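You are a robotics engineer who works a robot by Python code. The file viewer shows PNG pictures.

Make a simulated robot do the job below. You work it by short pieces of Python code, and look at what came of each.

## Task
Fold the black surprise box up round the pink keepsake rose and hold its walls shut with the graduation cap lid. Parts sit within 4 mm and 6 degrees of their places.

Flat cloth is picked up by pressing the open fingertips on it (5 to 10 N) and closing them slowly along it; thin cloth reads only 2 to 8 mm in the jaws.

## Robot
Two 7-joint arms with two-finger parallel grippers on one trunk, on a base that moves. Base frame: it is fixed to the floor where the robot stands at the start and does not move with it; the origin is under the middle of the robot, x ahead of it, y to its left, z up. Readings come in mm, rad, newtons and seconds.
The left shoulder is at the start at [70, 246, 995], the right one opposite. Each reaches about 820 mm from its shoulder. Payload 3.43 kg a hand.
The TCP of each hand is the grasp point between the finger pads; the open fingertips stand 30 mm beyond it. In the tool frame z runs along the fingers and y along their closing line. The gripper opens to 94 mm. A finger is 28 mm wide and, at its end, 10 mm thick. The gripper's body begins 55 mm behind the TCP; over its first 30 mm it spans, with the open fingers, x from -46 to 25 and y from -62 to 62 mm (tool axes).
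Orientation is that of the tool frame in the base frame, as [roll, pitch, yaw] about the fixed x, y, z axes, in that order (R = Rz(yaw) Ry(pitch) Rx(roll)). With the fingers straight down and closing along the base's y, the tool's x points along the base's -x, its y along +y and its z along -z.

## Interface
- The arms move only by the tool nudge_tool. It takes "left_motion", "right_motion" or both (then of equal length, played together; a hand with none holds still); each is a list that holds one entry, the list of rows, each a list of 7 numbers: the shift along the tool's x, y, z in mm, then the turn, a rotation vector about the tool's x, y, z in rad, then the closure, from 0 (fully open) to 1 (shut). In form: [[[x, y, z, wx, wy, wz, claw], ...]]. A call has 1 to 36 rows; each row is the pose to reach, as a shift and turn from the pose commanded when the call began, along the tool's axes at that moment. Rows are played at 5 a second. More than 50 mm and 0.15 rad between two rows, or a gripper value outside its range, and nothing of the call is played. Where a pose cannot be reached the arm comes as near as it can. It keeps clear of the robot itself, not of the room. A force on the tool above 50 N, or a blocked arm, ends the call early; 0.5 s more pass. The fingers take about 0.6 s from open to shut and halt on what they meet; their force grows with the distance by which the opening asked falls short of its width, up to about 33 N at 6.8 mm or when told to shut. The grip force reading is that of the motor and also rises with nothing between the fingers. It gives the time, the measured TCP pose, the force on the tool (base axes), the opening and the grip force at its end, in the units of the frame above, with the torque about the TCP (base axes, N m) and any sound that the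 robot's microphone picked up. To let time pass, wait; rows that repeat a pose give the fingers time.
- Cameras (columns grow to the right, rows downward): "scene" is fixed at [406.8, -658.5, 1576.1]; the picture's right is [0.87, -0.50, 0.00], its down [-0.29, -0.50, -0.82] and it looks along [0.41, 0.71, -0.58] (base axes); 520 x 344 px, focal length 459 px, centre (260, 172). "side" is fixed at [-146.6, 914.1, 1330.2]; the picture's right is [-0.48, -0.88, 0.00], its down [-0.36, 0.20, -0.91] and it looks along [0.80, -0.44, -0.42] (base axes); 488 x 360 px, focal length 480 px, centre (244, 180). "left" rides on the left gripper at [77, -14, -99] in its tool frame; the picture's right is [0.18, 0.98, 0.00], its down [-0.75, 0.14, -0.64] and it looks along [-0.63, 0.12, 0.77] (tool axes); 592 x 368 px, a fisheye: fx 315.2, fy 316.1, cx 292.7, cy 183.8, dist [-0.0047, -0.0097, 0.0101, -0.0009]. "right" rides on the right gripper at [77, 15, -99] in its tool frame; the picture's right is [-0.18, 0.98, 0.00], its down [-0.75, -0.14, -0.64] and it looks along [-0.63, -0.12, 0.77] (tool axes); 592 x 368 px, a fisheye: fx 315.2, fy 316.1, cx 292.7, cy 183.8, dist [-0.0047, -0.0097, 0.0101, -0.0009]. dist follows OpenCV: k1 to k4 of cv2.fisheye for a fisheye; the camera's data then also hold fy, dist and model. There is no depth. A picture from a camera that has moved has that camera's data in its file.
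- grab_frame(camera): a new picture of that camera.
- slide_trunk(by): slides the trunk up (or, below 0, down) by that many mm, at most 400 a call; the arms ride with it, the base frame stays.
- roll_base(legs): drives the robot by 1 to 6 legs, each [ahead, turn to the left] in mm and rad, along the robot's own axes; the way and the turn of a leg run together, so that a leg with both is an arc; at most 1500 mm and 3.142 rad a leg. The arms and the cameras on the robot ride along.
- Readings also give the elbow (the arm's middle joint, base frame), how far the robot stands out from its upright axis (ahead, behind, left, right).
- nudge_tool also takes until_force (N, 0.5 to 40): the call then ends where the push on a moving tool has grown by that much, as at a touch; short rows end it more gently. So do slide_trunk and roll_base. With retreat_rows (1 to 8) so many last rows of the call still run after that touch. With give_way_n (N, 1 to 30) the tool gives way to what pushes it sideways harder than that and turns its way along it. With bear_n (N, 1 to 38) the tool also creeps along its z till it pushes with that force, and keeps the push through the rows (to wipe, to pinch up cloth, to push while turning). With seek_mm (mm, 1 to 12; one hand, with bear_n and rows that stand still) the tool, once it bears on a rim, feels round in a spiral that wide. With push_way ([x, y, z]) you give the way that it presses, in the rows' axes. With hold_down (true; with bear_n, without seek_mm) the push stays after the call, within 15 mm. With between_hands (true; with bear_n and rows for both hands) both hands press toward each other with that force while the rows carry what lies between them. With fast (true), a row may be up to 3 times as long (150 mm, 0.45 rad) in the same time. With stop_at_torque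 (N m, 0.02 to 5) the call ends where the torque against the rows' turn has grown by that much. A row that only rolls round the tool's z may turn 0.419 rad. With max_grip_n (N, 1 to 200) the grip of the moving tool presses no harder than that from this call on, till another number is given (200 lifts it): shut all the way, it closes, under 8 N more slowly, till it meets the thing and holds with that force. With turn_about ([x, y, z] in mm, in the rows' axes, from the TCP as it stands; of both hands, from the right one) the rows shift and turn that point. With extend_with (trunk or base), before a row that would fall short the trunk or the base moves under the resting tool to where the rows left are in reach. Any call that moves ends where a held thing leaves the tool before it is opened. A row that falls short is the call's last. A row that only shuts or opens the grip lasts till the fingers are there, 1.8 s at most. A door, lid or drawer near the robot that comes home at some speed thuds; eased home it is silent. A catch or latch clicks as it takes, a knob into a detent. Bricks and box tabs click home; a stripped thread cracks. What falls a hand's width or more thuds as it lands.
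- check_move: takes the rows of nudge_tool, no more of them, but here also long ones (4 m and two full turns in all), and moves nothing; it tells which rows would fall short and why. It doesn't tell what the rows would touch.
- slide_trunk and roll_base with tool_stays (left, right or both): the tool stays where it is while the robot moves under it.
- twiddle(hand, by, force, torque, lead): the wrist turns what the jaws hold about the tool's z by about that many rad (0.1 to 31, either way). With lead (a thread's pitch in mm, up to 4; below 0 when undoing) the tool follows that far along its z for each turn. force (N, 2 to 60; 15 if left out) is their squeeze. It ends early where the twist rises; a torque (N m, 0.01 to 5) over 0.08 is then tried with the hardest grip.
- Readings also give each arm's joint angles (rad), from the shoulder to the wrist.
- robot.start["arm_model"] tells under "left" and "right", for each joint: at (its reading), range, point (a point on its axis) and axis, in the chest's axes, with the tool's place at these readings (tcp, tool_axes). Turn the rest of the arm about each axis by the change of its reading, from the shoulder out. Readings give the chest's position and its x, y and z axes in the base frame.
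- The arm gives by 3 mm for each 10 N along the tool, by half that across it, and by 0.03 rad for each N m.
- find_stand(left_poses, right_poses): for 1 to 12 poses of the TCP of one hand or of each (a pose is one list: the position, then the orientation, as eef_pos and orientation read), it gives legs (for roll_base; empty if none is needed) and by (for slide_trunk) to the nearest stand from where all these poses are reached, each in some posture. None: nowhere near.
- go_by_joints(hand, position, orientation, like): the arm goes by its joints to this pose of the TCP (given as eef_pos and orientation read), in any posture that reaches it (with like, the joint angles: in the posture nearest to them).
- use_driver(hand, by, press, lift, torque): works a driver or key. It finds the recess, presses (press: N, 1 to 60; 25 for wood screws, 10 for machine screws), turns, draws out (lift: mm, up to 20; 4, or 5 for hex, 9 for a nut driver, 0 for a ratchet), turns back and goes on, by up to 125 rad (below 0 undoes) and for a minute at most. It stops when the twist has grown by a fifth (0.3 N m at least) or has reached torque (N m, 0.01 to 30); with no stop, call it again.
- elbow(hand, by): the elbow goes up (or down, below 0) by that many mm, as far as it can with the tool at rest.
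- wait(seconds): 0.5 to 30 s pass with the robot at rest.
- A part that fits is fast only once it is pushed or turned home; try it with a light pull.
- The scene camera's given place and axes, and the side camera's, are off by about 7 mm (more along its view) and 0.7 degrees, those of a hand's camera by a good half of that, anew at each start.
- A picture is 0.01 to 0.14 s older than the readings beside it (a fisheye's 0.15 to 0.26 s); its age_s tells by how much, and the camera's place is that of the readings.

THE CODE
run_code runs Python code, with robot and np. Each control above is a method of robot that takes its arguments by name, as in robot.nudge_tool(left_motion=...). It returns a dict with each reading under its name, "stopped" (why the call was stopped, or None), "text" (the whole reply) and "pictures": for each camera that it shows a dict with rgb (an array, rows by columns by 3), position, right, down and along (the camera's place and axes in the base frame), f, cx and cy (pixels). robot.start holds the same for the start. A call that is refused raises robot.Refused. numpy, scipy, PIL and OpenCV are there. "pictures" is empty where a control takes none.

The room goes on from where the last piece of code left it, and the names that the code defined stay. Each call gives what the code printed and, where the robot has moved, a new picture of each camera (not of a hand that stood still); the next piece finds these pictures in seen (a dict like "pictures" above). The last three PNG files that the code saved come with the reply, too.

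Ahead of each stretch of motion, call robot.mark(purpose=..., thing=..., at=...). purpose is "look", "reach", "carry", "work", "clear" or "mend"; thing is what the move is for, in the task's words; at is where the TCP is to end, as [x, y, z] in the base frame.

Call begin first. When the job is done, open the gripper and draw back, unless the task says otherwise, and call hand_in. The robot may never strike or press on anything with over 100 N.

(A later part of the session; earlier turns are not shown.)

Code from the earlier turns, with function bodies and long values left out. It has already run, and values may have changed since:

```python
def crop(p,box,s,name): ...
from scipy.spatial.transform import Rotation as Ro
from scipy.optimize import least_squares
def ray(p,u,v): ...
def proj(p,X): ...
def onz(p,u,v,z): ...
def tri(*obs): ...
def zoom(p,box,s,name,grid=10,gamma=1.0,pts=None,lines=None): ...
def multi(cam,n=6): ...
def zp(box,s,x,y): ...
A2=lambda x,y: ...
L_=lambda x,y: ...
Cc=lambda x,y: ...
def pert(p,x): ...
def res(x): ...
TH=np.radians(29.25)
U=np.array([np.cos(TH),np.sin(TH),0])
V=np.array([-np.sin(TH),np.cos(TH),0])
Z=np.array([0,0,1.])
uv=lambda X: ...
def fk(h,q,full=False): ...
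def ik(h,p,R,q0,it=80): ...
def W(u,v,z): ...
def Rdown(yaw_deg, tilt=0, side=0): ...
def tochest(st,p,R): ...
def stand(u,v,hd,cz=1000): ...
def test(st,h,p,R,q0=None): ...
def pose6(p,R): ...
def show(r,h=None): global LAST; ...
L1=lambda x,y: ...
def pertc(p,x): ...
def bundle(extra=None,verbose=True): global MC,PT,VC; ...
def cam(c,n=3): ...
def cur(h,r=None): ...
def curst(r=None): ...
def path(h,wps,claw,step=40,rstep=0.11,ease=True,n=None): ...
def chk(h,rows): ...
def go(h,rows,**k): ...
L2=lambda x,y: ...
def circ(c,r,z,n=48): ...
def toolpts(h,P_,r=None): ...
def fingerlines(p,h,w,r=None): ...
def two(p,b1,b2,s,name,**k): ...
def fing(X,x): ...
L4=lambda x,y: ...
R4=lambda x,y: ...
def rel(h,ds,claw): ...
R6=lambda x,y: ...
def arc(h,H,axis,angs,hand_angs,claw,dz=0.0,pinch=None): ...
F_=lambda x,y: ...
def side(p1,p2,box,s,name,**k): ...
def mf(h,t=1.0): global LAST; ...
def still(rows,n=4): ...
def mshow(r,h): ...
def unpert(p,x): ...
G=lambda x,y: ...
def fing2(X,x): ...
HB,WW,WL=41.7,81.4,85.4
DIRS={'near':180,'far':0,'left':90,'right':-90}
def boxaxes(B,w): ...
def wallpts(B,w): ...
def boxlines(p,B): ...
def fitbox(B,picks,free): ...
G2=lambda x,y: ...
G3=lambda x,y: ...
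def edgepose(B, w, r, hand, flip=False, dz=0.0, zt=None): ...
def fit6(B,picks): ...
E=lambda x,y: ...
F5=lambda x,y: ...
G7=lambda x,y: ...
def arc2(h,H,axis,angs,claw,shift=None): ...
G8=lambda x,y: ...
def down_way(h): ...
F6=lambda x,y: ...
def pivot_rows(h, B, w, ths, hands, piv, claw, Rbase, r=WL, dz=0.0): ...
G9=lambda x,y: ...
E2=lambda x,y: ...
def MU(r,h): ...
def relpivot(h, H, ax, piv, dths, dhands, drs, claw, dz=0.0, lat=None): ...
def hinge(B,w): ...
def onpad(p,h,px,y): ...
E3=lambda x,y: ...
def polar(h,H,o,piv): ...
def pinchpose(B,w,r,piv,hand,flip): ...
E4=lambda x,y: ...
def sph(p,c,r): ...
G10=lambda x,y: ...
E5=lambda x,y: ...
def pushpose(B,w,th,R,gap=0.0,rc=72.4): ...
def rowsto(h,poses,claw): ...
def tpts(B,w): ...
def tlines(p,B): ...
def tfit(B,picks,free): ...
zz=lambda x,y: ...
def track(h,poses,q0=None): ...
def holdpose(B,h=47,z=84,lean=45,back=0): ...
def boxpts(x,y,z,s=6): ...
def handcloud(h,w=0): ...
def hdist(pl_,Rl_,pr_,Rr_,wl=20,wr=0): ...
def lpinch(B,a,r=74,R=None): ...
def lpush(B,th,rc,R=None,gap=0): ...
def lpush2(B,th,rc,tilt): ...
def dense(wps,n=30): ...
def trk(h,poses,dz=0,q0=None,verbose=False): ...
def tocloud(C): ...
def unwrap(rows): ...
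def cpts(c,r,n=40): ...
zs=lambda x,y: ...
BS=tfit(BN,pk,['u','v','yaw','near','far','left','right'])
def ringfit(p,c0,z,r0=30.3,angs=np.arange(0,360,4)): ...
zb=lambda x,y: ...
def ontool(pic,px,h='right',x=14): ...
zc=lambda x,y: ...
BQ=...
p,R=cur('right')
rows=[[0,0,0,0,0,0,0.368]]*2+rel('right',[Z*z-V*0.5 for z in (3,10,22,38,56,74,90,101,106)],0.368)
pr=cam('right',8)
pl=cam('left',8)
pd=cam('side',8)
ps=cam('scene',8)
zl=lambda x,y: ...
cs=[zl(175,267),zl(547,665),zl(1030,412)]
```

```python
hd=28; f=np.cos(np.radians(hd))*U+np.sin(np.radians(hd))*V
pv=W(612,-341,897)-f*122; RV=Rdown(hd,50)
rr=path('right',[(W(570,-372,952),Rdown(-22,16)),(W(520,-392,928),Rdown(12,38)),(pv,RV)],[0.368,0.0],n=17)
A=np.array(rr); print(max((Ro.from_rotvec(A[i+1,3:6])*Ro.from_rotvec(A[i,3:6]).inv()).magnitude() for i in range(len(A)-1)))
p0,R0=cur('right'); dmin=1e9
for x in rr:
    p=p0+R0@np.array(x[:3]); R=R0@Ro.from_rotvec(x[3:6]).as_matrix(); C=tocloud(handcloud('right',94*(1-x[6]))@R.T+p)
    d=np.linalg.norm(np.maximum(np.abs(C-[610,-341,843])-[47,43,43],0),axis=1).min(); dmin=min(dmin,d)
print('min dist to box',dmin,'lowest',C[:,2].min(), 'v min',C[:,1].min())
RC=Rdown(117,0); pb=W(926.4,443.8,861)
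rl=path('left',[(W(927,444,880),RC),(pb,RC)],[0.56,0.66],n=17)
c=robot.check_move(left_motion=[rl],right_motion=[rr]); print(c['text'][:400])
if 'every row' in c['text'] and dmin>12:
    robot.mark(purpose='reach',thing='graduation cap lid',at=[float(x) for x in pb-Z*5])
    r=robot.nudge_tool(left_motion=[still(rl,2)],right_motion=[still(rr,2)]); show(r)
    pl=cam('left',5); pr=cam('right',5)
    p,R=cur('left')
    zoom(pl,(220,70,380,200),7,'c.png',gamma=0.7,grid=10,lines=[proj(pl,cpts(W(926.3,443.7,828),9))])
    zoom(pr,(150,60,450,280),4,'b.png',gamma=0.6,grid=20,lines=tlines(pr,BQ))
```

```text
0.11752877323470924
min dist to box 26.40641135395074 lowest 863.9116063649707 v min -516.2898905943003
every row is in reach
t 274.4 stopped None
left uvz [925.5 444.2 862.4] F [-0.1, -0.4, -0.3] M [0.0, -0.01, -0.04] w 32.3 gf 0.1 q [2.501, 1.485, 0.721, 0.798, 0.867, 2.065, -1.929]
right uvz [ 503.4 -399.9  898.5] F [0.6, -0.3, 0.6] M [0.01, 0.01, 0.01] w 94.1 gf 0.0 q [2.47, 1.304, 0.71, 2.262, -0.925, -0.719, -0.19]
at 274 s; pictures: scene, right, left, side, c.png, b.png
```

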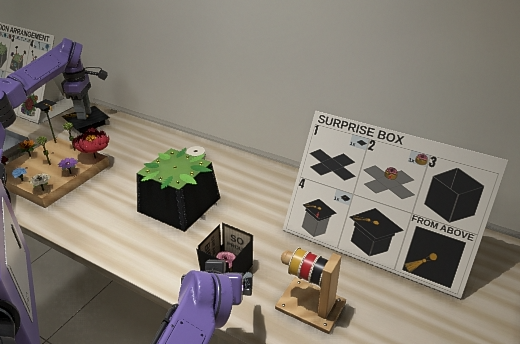

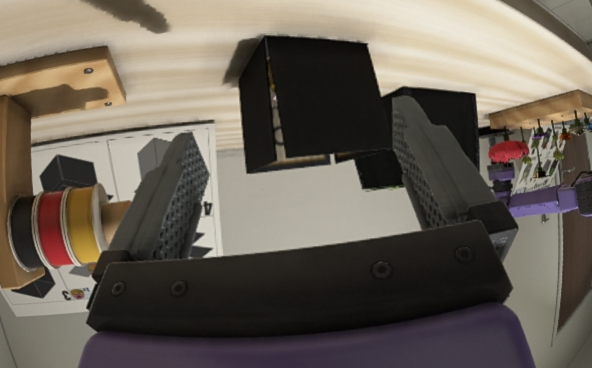

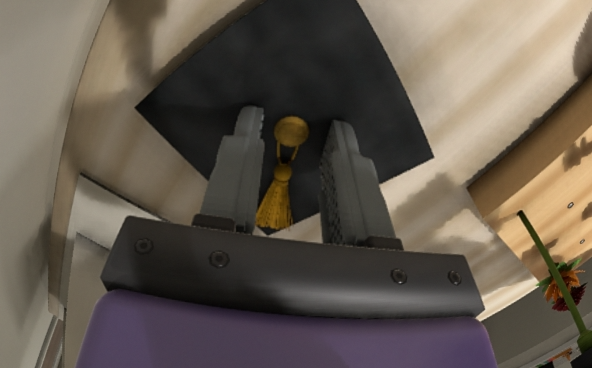

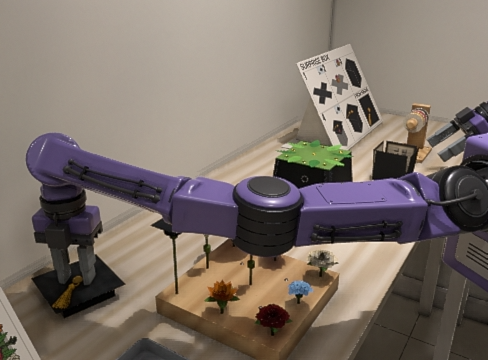

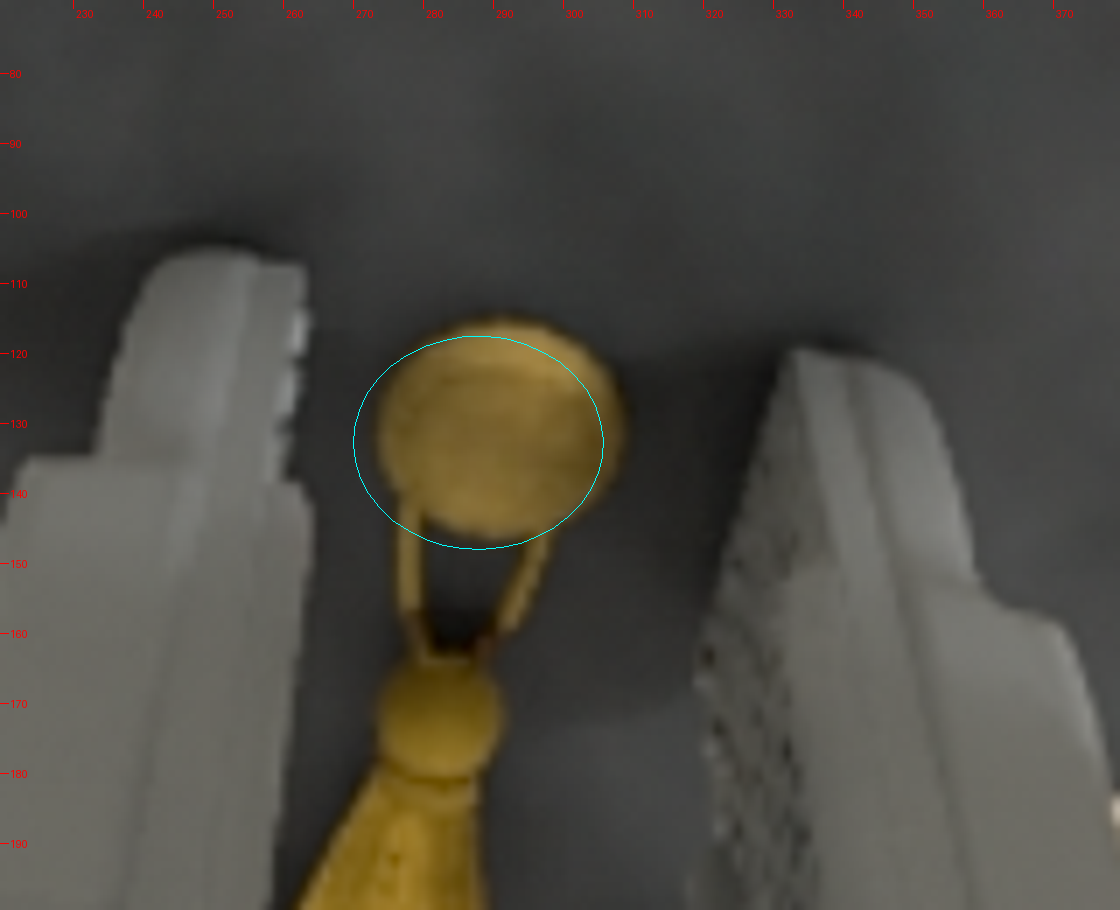

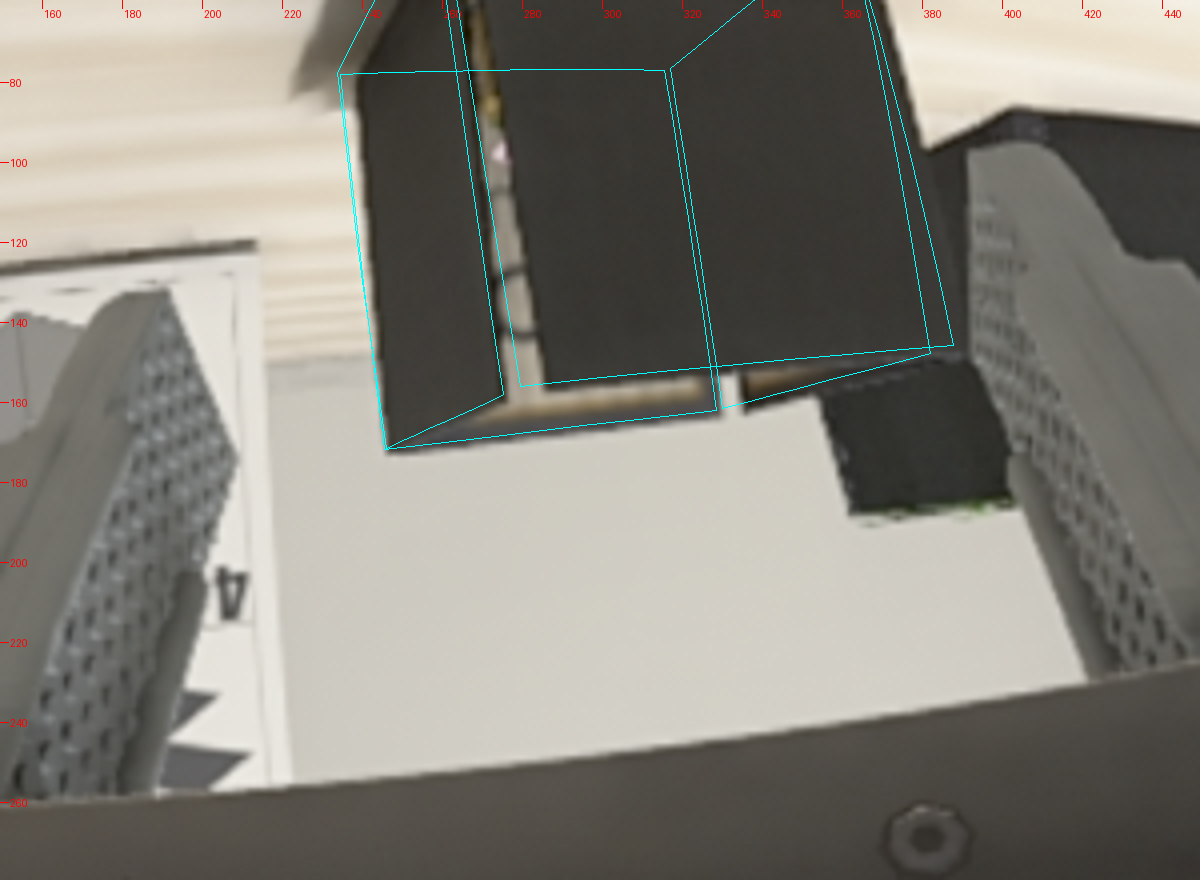

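```python
zb_=lambda x,y: zp((220,70,380,200),7,x,y)
btn=onz(pl,*zb_(503,428),828); p,R=cur('left'); print('button',uv(btn),'tool',(R.T@(btn-p)).round(1))
e=btn-p; e[2]=0
robot.mark(purpose='reach',thing='graduation cap lid',at=[float(x) for x in p+e-Z*7])
r=go('left',rel('left',[e*0.7-Z*2.5,e-Z*4.5,e-Z*6,e-Z*7.3,e-Z*8.6,e-Z*10,e-Z*11.5,e-Z*13],0.66),until_force=2.5)
print(r['text'][:700])
```

```text
button [925.8 441.4 828. ] tool [ 2.7  0.9 34.4]
t 275.9 stopped stopped in row 5 (left hand): the force on the tool changed by as much as was asked; the commanded pose now lies on the row's line, as far along as the tool got
left uvz [925.8 441.4 858.2] F [-0.1, -0.8, -1.0] M [-0.02, 0.01, 0.01] w 32.0 gf 0.1 q [2.506, 1.499, 0.723, 0.82, 0.86, 2.059, -1.913]
time_s: 275.9
left_eef_pos: [592.1, 837.5, 858.2]
left_orientation: [3.141, 0.0, -0.587]
left_contact_force: [-0.1, -0.8, -1.0]
left_moment: [-0.02, 0.01, 0.01]
left_grip_width: 32.0
left_gripper_force: 0.1
left_joint angles: [2.506, 1.499, 0.723, 0.82, 0.86, 2.059, -1.913]
left_elbow: [340.3, 617.1, 1013.5]
right_eef_pos: [634.6, -103.1, 898.4]
right_orientation: [-3.141, 0.868, -2.148]
right_contact_force: [0.1, 0.5, -0.7]
right_moment: [-0.02, -0.03, 0.01]
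right_grip_width: 94.1
right_gripper_force: 0.1
right_joint angles: [2.47, 1.304, 0.71, 2.262, -0.927, -0.719, -0.188]
right_elbow: [298.6, -435.3, 1053.1]
left joints allow a turn about the tool's z of: [1.047, -4.887]
trunk travel lef
at 276 s; pictures: scene, left, side
```

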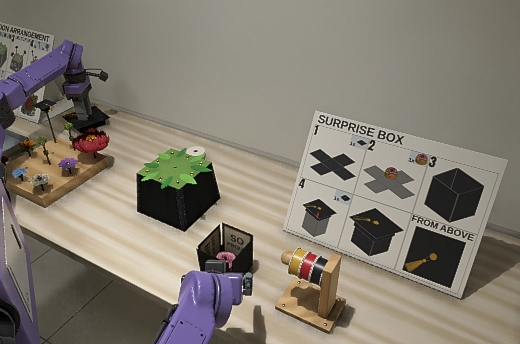

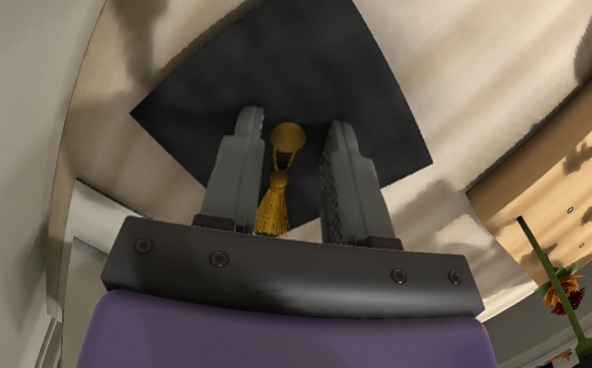

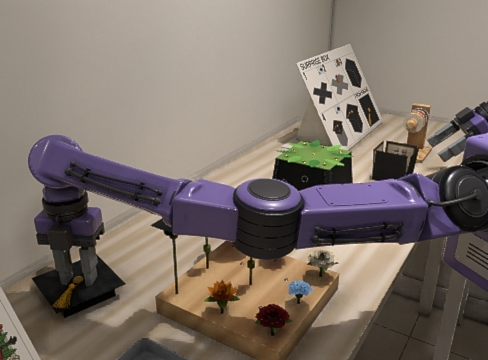

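```python
r=go('left',[[0,0,1.2,0,0,0,0.66],[0,0,1.2,0,0,0,0.66],[0,0,1.2,0,0,0,0.92]],max_grip_n=25)
pl=cam('left',5)
zoom(pl,(220,70,380,200),7,'c.png',gamma=0.7,grid=10)
```

```text
t 277.0 stopped None
left uvz [925.6 441.1 858.2] F [-1.1, -1.1, 3.4] M [0.02, -0.01, -0.02] w 16.6 gf 15.5 q [2.506, 1.501, 0.723, 0.824, 0.859, 2.058, -1.909]
at 277 s; pictures: scene, left, side, c.png
```

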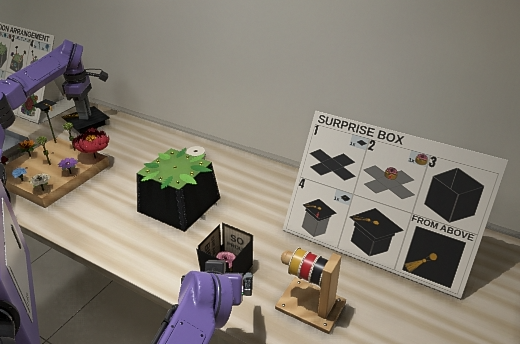

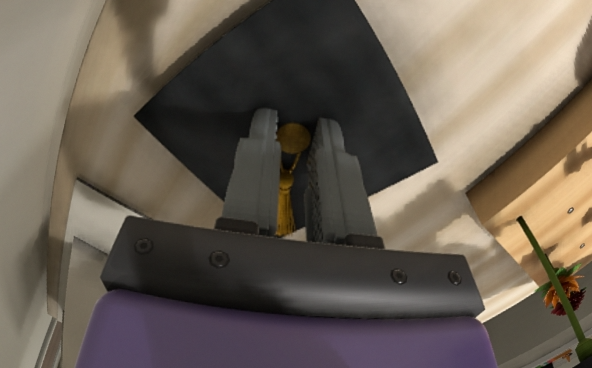

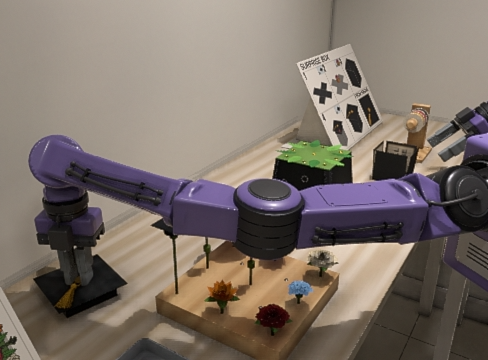

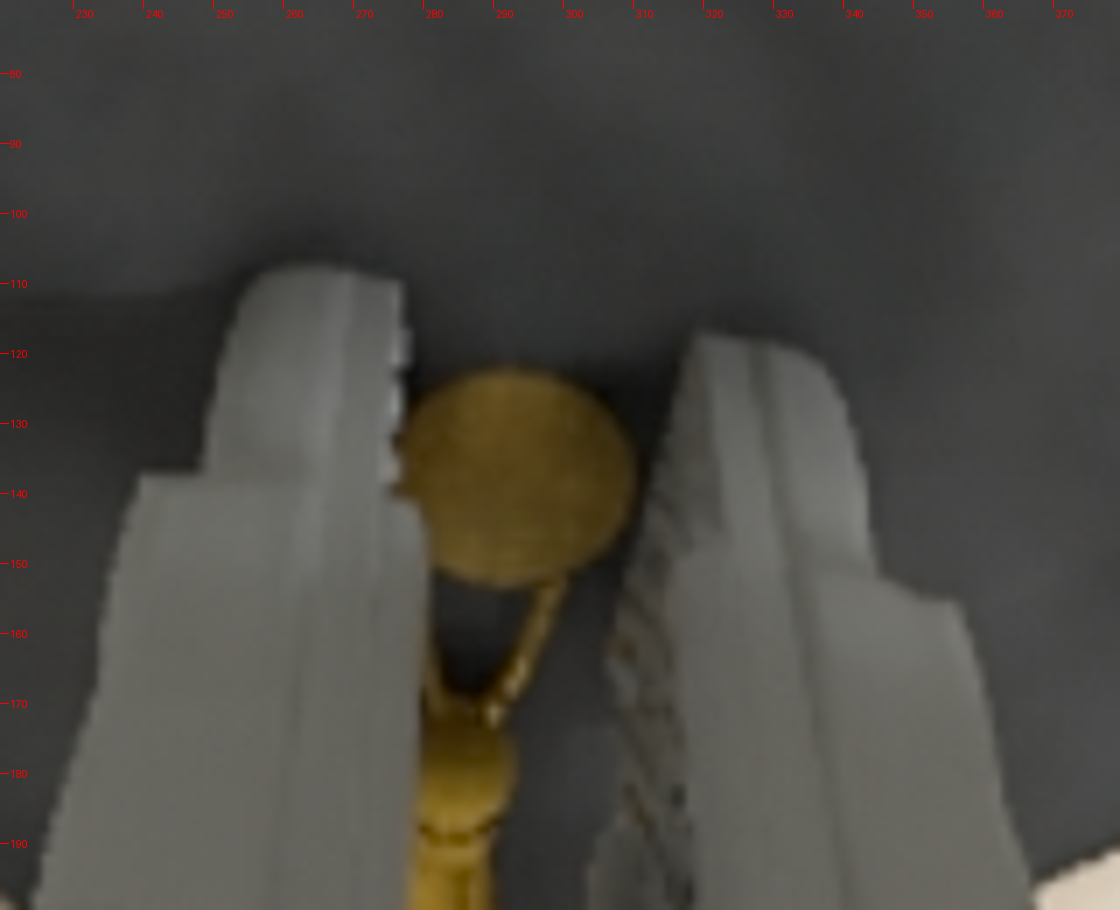

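```python
pl_g=pl; GL=cur('left')
robot.mark(purpose='carry',thing='graduation cap lid',at=[float(x) for x in W(612,-341,917)])
r=go('left',still(rel('left',[Z*0,Z*1.5,Z*5,Z*11,Z*19,Z*27,Z*33,Z*36],0.92),2))
pl=cam('left',5); pd=cam('side',6)
side(pl_g,pl,(110,0,470,250),2.2,'c.png',gamma=0.7,grid=20)
zoom(pd,(10,200,145,330),7,'b.png',gamma=0.5)
```

```text
t 279.1 stopped None
left uvz [927.2 440.2 891.7] F [0.1, -0.6, 0.3] M [0.03, 0.0, 0.03] w 16.5 gf 23.6 q [2.555, 1.45, 0.724, 0.777, 0.794, 2.155, -1.986]
at 279 s; pictures: scene, left, side, c.png, b.png
```

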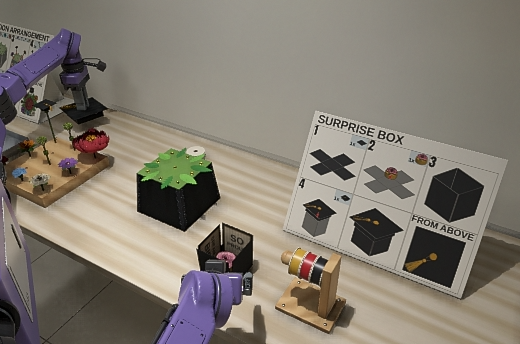

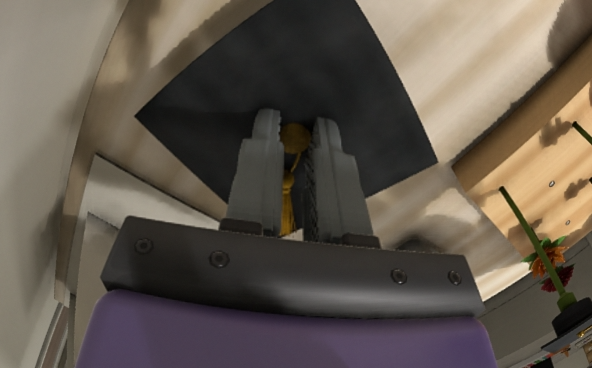

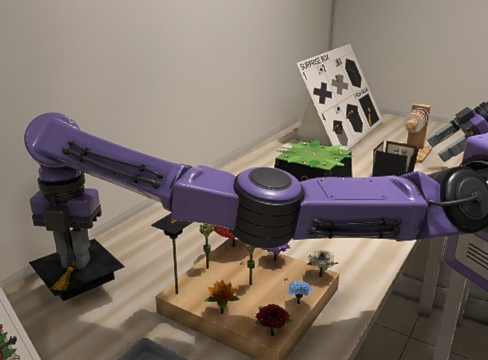

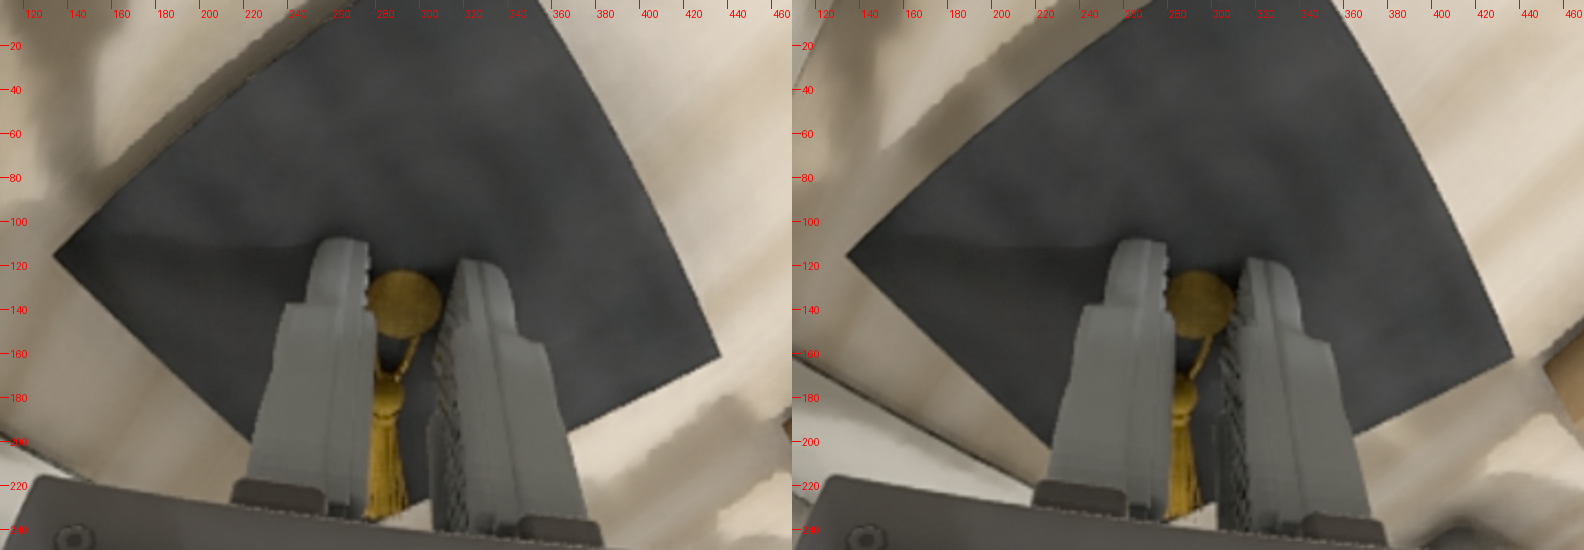

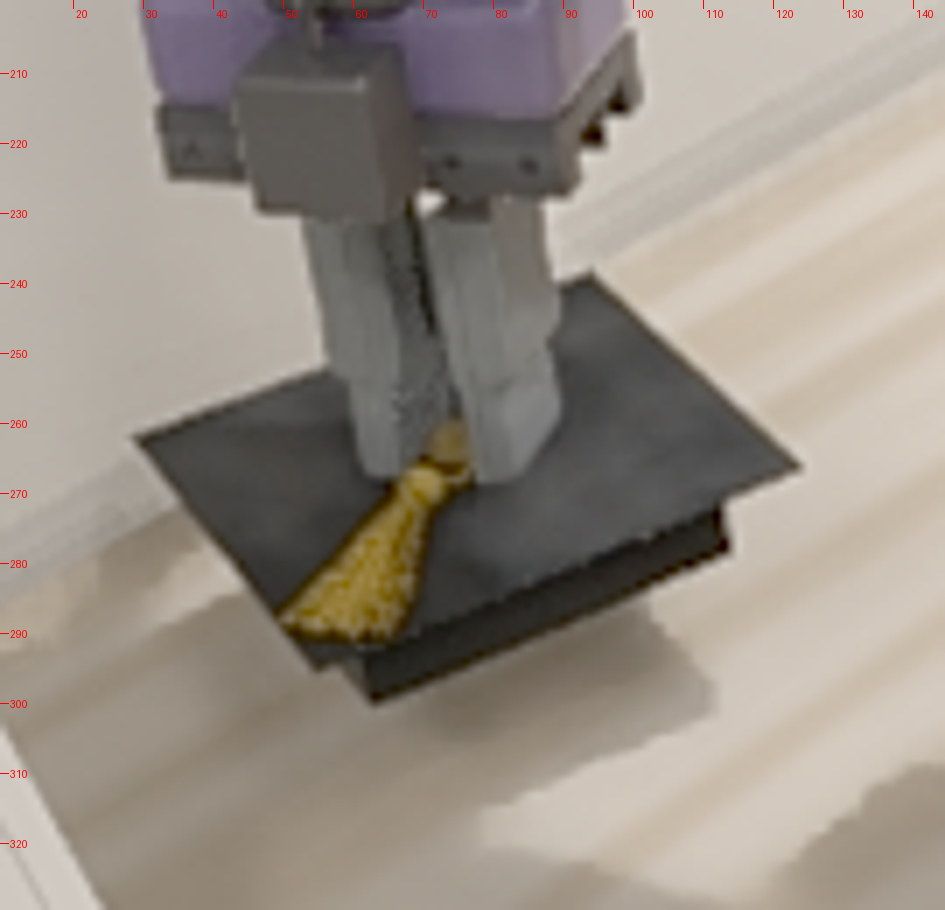

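```python
wl=[(W(922,405,935),Rdown(117.5,0)),(W(888,210,992),Rdown(122,0)),(W(770,-70,1010),Rdown(129,0)),(W(650,-285,995),Rdown(134,0)),(W(610,-341,958),Rdown(135,0))]
rows=path('left',wl,0.92,n=32)
A=np.array(rows); print(np.linalg.norm(np.diff(A[:,:3],axis=0),axis=1).max())
c=chk('left',rows)
if 'every row' in c['text']:
    robot.mark(purpose='carry',thing='graduation cap lid',at=[float(x) for x in W(612,-341,917)])
    r=go('left',still(rows,3)); show(r,'right')
pl=cam('left',6); pr=cam('right',8); ps=cam('scene',6); pd=cam('side',6)
side(pl_g,pl,(110,0,470,250),2.2,'c.png',gamma=0.7,grid=20)
zoom(pr,(170,20,450,260),4.5,'b.png',gamma=0.5,grid=20)
```

```text
35.94958947203363
32 rows; every row is in reach
t 286.2 stopped None
left uvz [ 606.3 -338.4  958.3] F [0.2, -0.2, -0.5] M [-0.04, 0.02, 0.02] w 16.5 gf 23.4 q [1.937, 0.056, 1.525, 1.169, 1.21, 2.086, 0.215]
t 286.2 stopped None
right uvz [ 504.1 -400.3  900.1] F [0.4, -0.2, 0.4] M [0.0, 0.0, 0.0] w 94.1 gf 0.1 q [2.47, 1.304, 0.71, 2.262, -0.927, -0.717, -0.188]
at 286 s; pictures: scene, left, side, c.png, b.png
```

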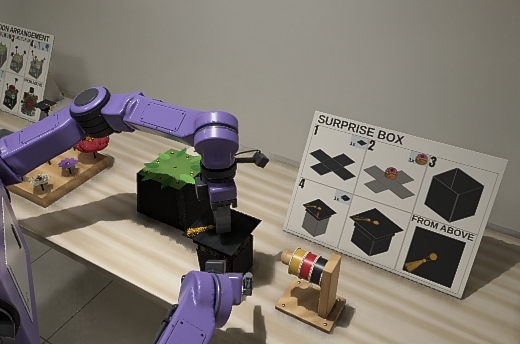

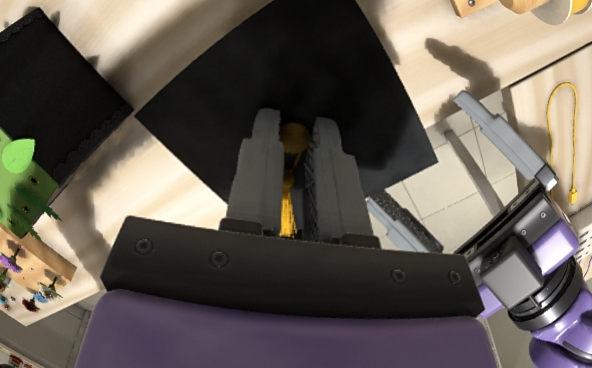

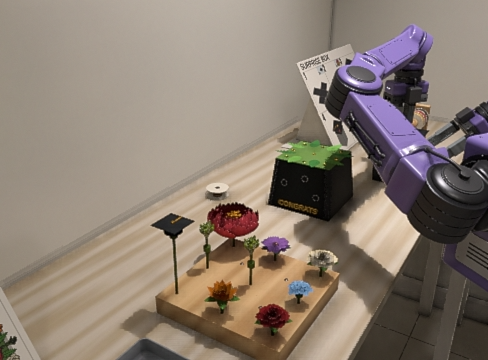

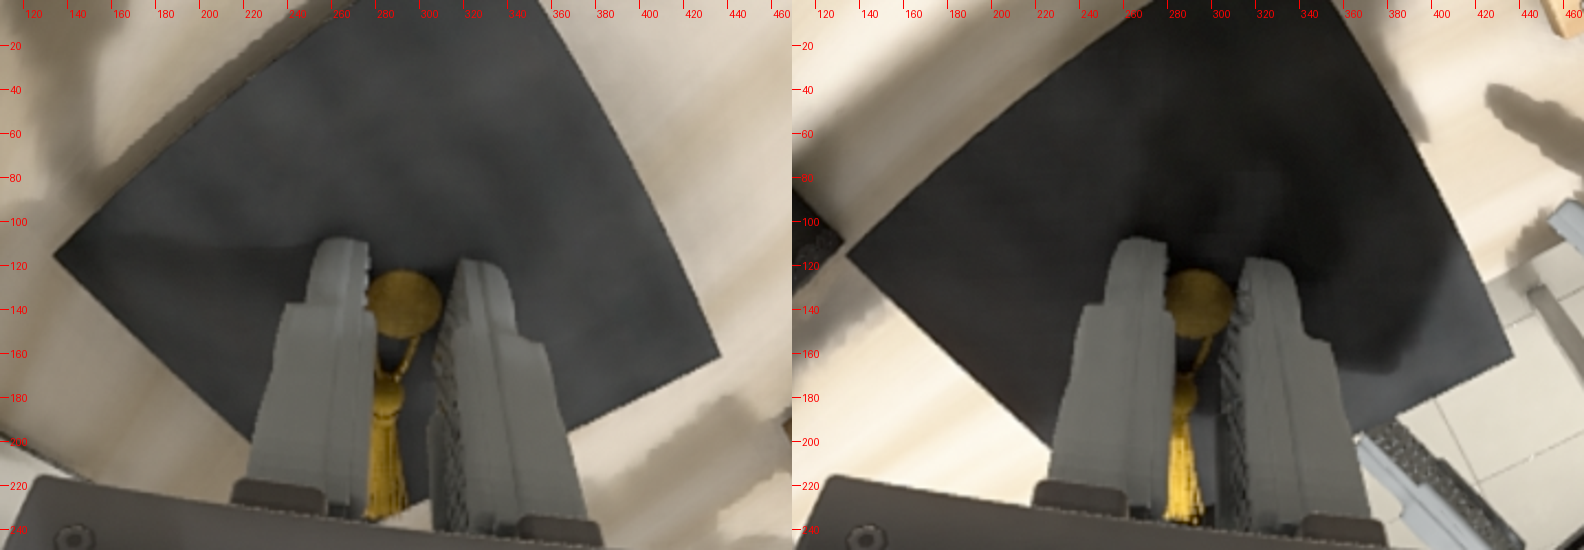

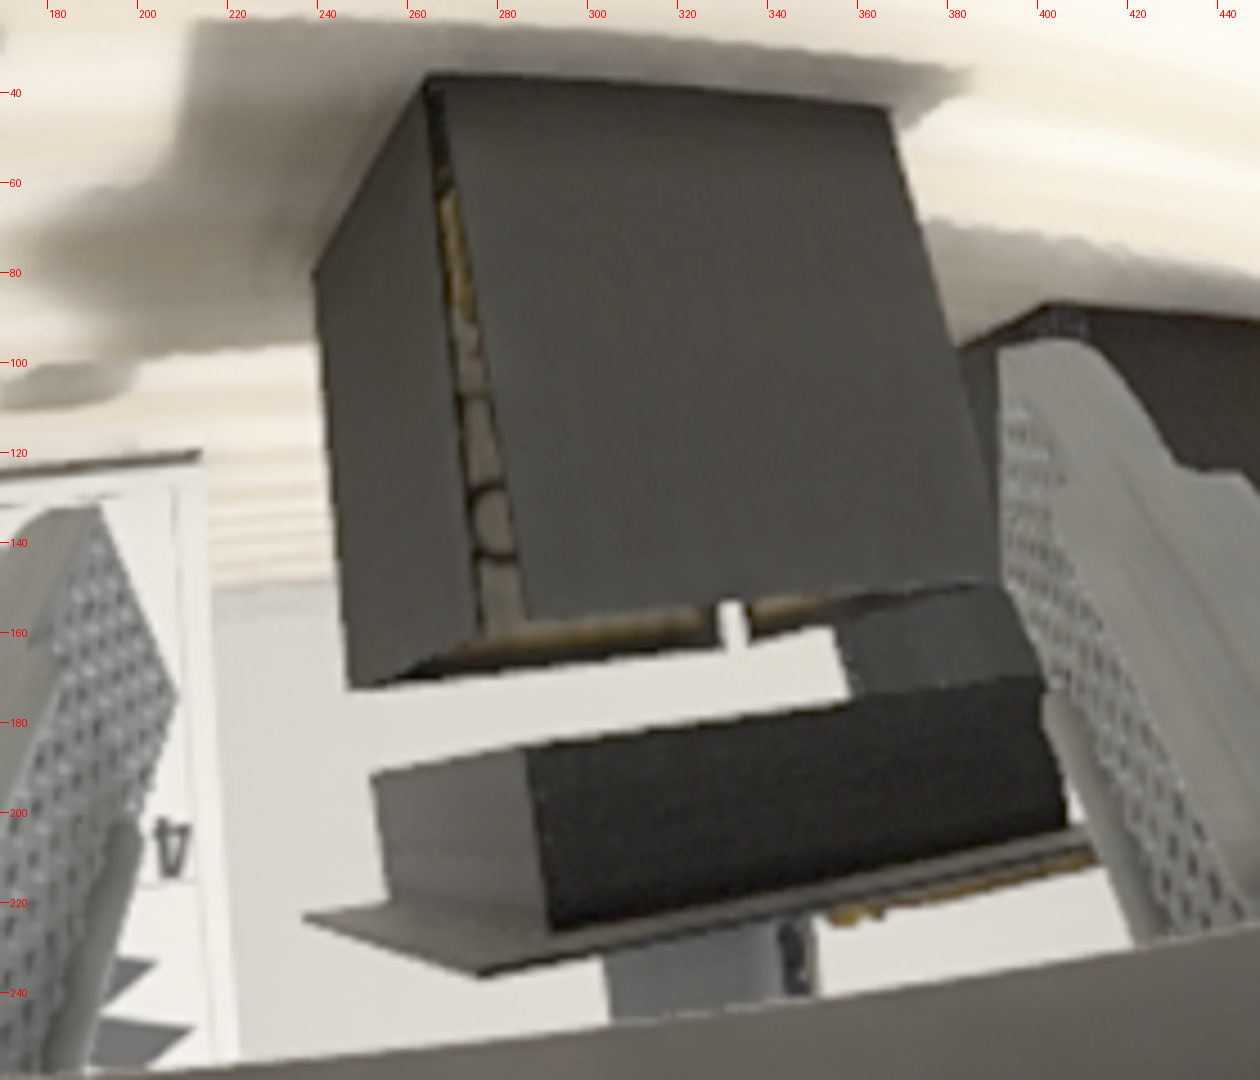

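```python
zr=lambda x,y: zp((170,20,450,260),4.5,x,y)
pkB=[(pr,'right',0,zr(425,75)),(pr,'near',0,zr(888,108)),(pr,'right',3,zr(312,270)),(pr,'right',1,zr(480,625)),(pr,'right',2,zr(348,690)),(pr,'near',2,zr(528,618)),(pr,'near',1,zr(1000,582)),(pr,'far',2,zr(722,647)),(pr,'left',1,zr(749,645))]
BV=tfit(BQ,pkB,['u','v','yaw','near','left','right','far'])
def lidpts(L):
    R=Ro.from_rotvec(Z*(TH+np.radians(L['yaw']))).as_matrix()@Ro.from_euler('xy',np.radians([L['rx'],L['ry']])).as_matrix()
    c=W(L['u'],L['v'],L['z']); a=L['a']; d=L['d']; t=L['t']; out={}
    for nm,(sx,sy) in dict(nr=(-1,-1),fr=(1,-1),fl=(1,1),nl=(-1,1)).items():
        out['top_'+nm]=c+R@[60*sx,60*sy,0]; out['und_'+nm]=c+R@[60*sx,60*sy,-t]; out['st_'+nm]=c+R@[a*sx,a*sy,-t]; out['sb_'+nm]=c+R@[a*sx,a*sy,-d]
    return out
def lidlines(p,L):
    P=lidpts(L); o=['nr','fr','fl','nl','nr']; LL=[]
    for k in ('top_','sb_'):
        for i in range(4): LL.append(proj(p,np.linspace(P[k+o[i]],P[k+o[i+1]],6)))
    for i in range(4): LL.append(proj(p,np.linspace(P['st_'+o[i]],P['sb_'+o[i]],3)))
    return LL
def lfit(L,picks,free):
    def f(x):
        l=dict(L); l.update(zip(free,x)); P=lidpts(l)
        return np.concatenate([proj(p,P[k])[0]-np.array(px) for p,k,px in picks])
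    s=least_squares(f,[L[k] for k in free],loss='soft_l1'); l=dict(L); l.update(zip(free,[round(float(x),2) for x in s.x])); print(l,'res',s.fun.round(1)); return l
L0=dict(u=606,v=-338,z=928,yaw=0,rx=0,ry=0,a=45,d=26,t=2)
pkL=[(pr,'sb_fr',zr(371,776)),(pr,'sb_nr',zr(526,746)),(pr,'sb_nl',zr(1040,677)),(pr,'st_nr',zr(549,935)),(pr,'st_nl',zr(1066,828)),(pr,'top_fr',zr(302,919)),(pr,'top_nr',zr(482,980))]
L1=lfit(L0,pkL,['u','v','z','yaw','a','d'])
L2=lfit(L0,pkL,['u','v','z','yaw','a','d','rx','ry'])
zq=lambda x,y: zp((110,0,470,250),2.2,x-792,y)
pkL2=[(pl,'top_fl',zq(845,256)),(pl,'top_nr',zq(1515,357))]
L3=lfit(dict(L0,z=cur('left')[0][2]-30.5),pkL2,['u','v','z','yaw'])
p,R=cur('left'); print('tool tilt',np.degrees([R[:,2]@U,R[:,2]@V]).round(2),'yaw',np.degrees(np.arctan2(-R[:,0]@V,-R[:,0]@U)))
zoom(pr,(170,20,450,260),4.5,'b.png',gamma=0.5,grid=20,lines=tlines(pr,BV)+lidlines(pr,L1))
zoom(ps,(175,190,295,290),8,'a.png',gamma=0.5,lines=tlines(ps,BS)+lidlines(ps,L1))
```

```text
{'u': 615.51, 'v': -336.25, 'yaw': -0.61, 'near': 85.88, 'far': 85.83, 'left': 88.82, 'right': 87.57, 'tilt': 0} res [ 0.7  0.  -1.9 -0.5  0.5 -0.4 -0.   0.4  0.  -0.9  0.1 -0.6 -0.9 -2.4
 -0.1 -0.8 -0.1 -1.3]
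{'u': 611.66, 'v': -334.81, 'z': 928.9, 'yaw': 0.11, 'rx': 0, 'ry': 0, 'a': 45.03, 'd': 27.03, 't': 2} res [-0.1 -0.3 -0.4  0.6  0.6 -0.4  0.5 -0.2 -0.7 -0.1  0.1  0.4 -0.   0. ]
{'u': 611.7, 'v': -334.82, 'z': 929.01, 'yaw': 0.1, 'rx': 0.15, 'ry': -0.03, 'a': 45.06, 'd': 27.09, 't': 2} res [-0.1 -0.3 -0.3  0.4  0.7 -0.2  0.4 -0.3 -0.6  0.2  0.   0.3 -0.1 -0.1]
{'u': 604.15, 'v': -340.03, 'z': 925.76, 'yaw': 0.24, 'rx': 0, 'ry': 0, 'a': 45, 'd': 26, 't': 2} res [-0. -0.  0.  0.]
tool tilt [0.02 0.02] yaw 134.82177329536313
at 286 s; pictures: b.png, a.png
```

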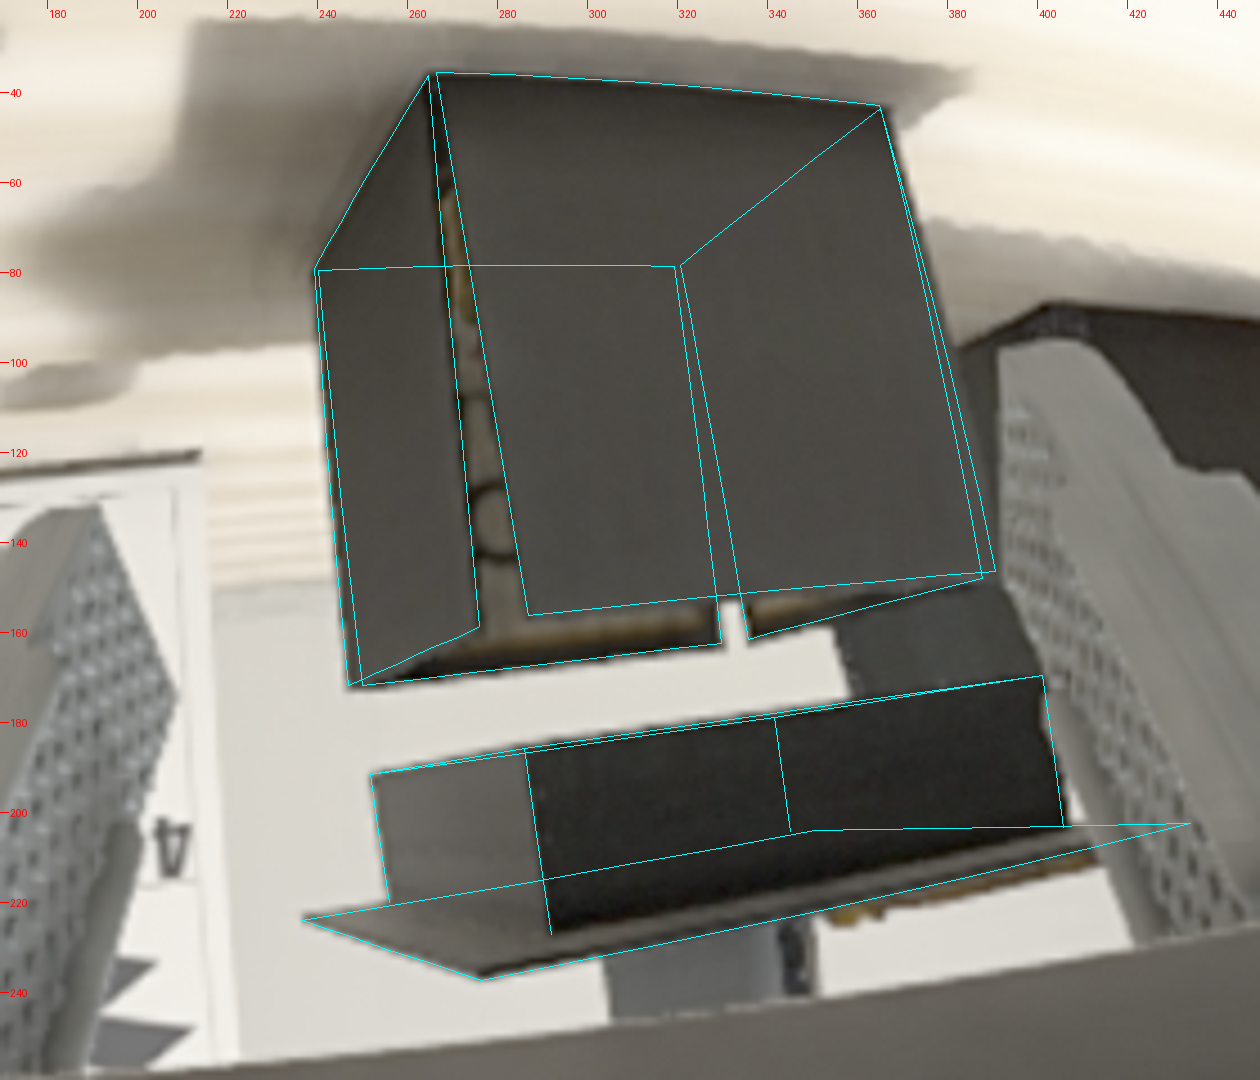

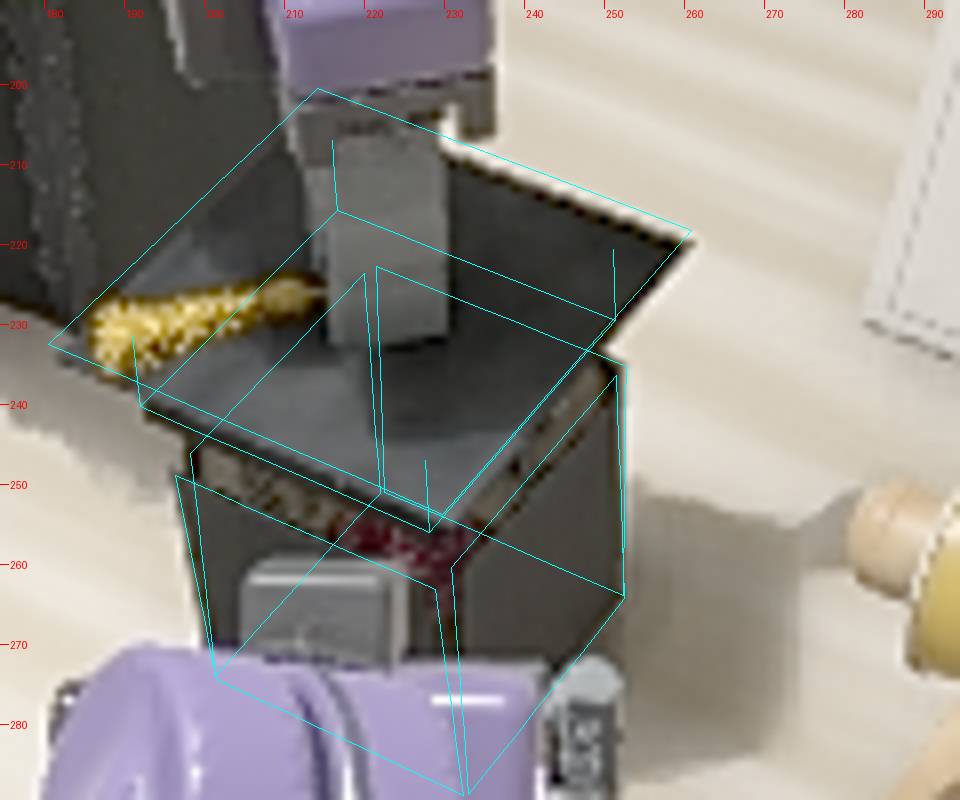

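```python
def wp3(B,w,i,s,T=1.2):
    H,o,t=boxaxes(B,w); H=H+o*(B['hb']-HB); th=np.radians(B[w]); d=o*np.cos(th)+Z*np.sin(th); n=o*np.sin(th)-Z*np.cos(th)
    return H+Z*0.6+t*B['ww']/2*(-1 if i<2 else 1)+d*(B['wl'] if i in (1,2) else 0)+n*s*T/2
def movecam(p,x):
    q=dict(p); Rm=Ro.from_rotvec(np.radians(x[3:6])).as_matrix(); q['position']=np.array(p['position'])+x[:3]
    for k in ('right','down','along'): q[k]=Rm@np.array(p[k])
    return q
# the top-down view taken just after the release (camera rebuilt from the hand's pose then)
p_,R_=cur('right'); pt=dict(pr); Rt=Rdown(-47); M_=Rt@R_.T
pt['position']=W(611.7,-340.8,943.1)+M_@(np.array(pr['position'])-p_)
for k in ('right','down','along'): pt[k]=M_@np.array(pr[k])
zt=lambda x,y: zp((170,0,420,200),5,x,y)
K1=[('right',0,0,zr(425,75)),('near',0,1,zr(888,108)),('right',3,1,zr(312,270)),('right',1,-1,zr(481,625)),('right',2,1,zr(348,690)),('near',2,-1,zr(528,618)),('near',1,1,zr(1000,582)),('far',2,-1,zr(722,647)),('left',1,-1,zr(749,645))]
K2=[('near',2,0,zt(78,628)),('right',1,1,zt(121,683)),('right',2,1,zt(689,962)),('far',1,1,zt(750,960)),('far',2,1,zt(1169,501)),('left',0,1,zt(974,241)),('right',0,-1,zt(260,401))]
names=['near','far','left','right','hb','ww','wl']; B9=dict(BQ,u=612,v=-341,yaw=-0.3,hb=41.7,ww=81.0,wl=85.0)
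def fj(x):
    b=dict(B9); b.update(zip(names,x[:7])); c1=movecam(pr,x[7:13]); c2=movecam(pt,x[13:19])
    r=[(proj(c1,wp3(b,w,i,s))[0]-px)/0.6 for w,i,s,px in K1]+[(proj(c2,wp3(b,w,i,s))[0]-px)/0.6 for w,i,s,px in K2]
    return np.r_[np.concatenate(r),(x[4]-41.7)/0.3,(x[5]-81)/1,(x[6]-85.2)/1,x[7:10]/5,x[10:13]/0.7,x[13:16]/3,x[16:19]/0.7]
s=least_squares(fj,[86,87,89,88,41.7,81,85]+[0]*12,loss='soft_l1'); cov=np.linalg.inv(s.jac.T@s.jac)
print(dict(zip(names,s.x[:7].round(2))),'sd',np.sqrt(np.diag(cov))[:7].round(2)); print(s.x[7:].round(2)); print(s.fun.round(1))
BJ=dict(B9); BJ.update(zip(names,[float(v) for v in s.x[:7]])); CX=s.x[7:13]; c1=movecam(pr,CX)
LJ=lfit(L1,[(c1,k,px) for _,k,px in pkL],['u','v','z','yaw','a','d'])
for w in DIRS:
    X=uv((wp3(BJ,w,1,1)+wp3(BJ,w,2,1))/2); print(w,'top outer',(X-[612,-341,0]).round(1))
```

```text
{'near': np.float64(85.92), 'far': np.float64(86.49), 'left': np.float64(88.77), 'right': np.float64(88.55), 'hb': np.float64(41.87), 'ww': np.float64(80.51), 'wl': np.float64(84.48)} sd [0.34 0.44 0.59 0.3  0.29 0.61 0.63]
[ 1.15 -2.78  0.08 -0.64 -0.33  0.1  -0.23 -2.23  0.41  0.38 -0.11  0.2 ]
[ 0.4  0.2 -0.3 -0.1 -0.3 -0.3  1.4  1.3 -0.4 -1.  -1.7 -0.   0.  -1.7
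  0.7  0.9  0.   0.1 -0.1 -0.   0.   0.5 -0.7 -0.3  0.6  0.6 -0.3 -0.3
  0.1  0.   0.5 -0.5  0.6 -0.5 -0.7  0.2 -0.6  0.  -0.9 -0.5  0.1 -0.1
 -0.7  0.1  0.5 -0.2  0.3]
{'u': 611.62, 'v': -337.07, 'z': 928.08, 'yaw': 0.13, 'rx': 0, 'ry': 0, 'a': 45.19, 'd': 27.38, 't': 2} res [-0.1 -0.6 -0.2 -0.1  1.   0.6  0.3 -0.3 -0.5  1.4 -0.1  0.2 -0.1 -0.5]
near top outer [-4.850e+01  3.000e-01  8.838e+02]
far top outer [ 4.760e+01 -2.000e-01  8.839e+02]
left top outer [2.00e-01 4.43e+01 8.84e+02]
right top outer [-2.00e-01 -4.46e+01  8.84e+02]
at 286 s; pictures: none, as the robot has not moved
```

```python
ps=cam('scene',12)
zoom(ps,(175,200,270,275),13,'a.png',gamma=0.45,grid=10)
pd=cam('side',8); zoom(pd,(350,110,450,200),10,'b.png',gamma=0.5,lines=lidlines(pd,L1)+tlines(pd,BS))
```

```text
at 286 s; pictures: a.png, b.png
```

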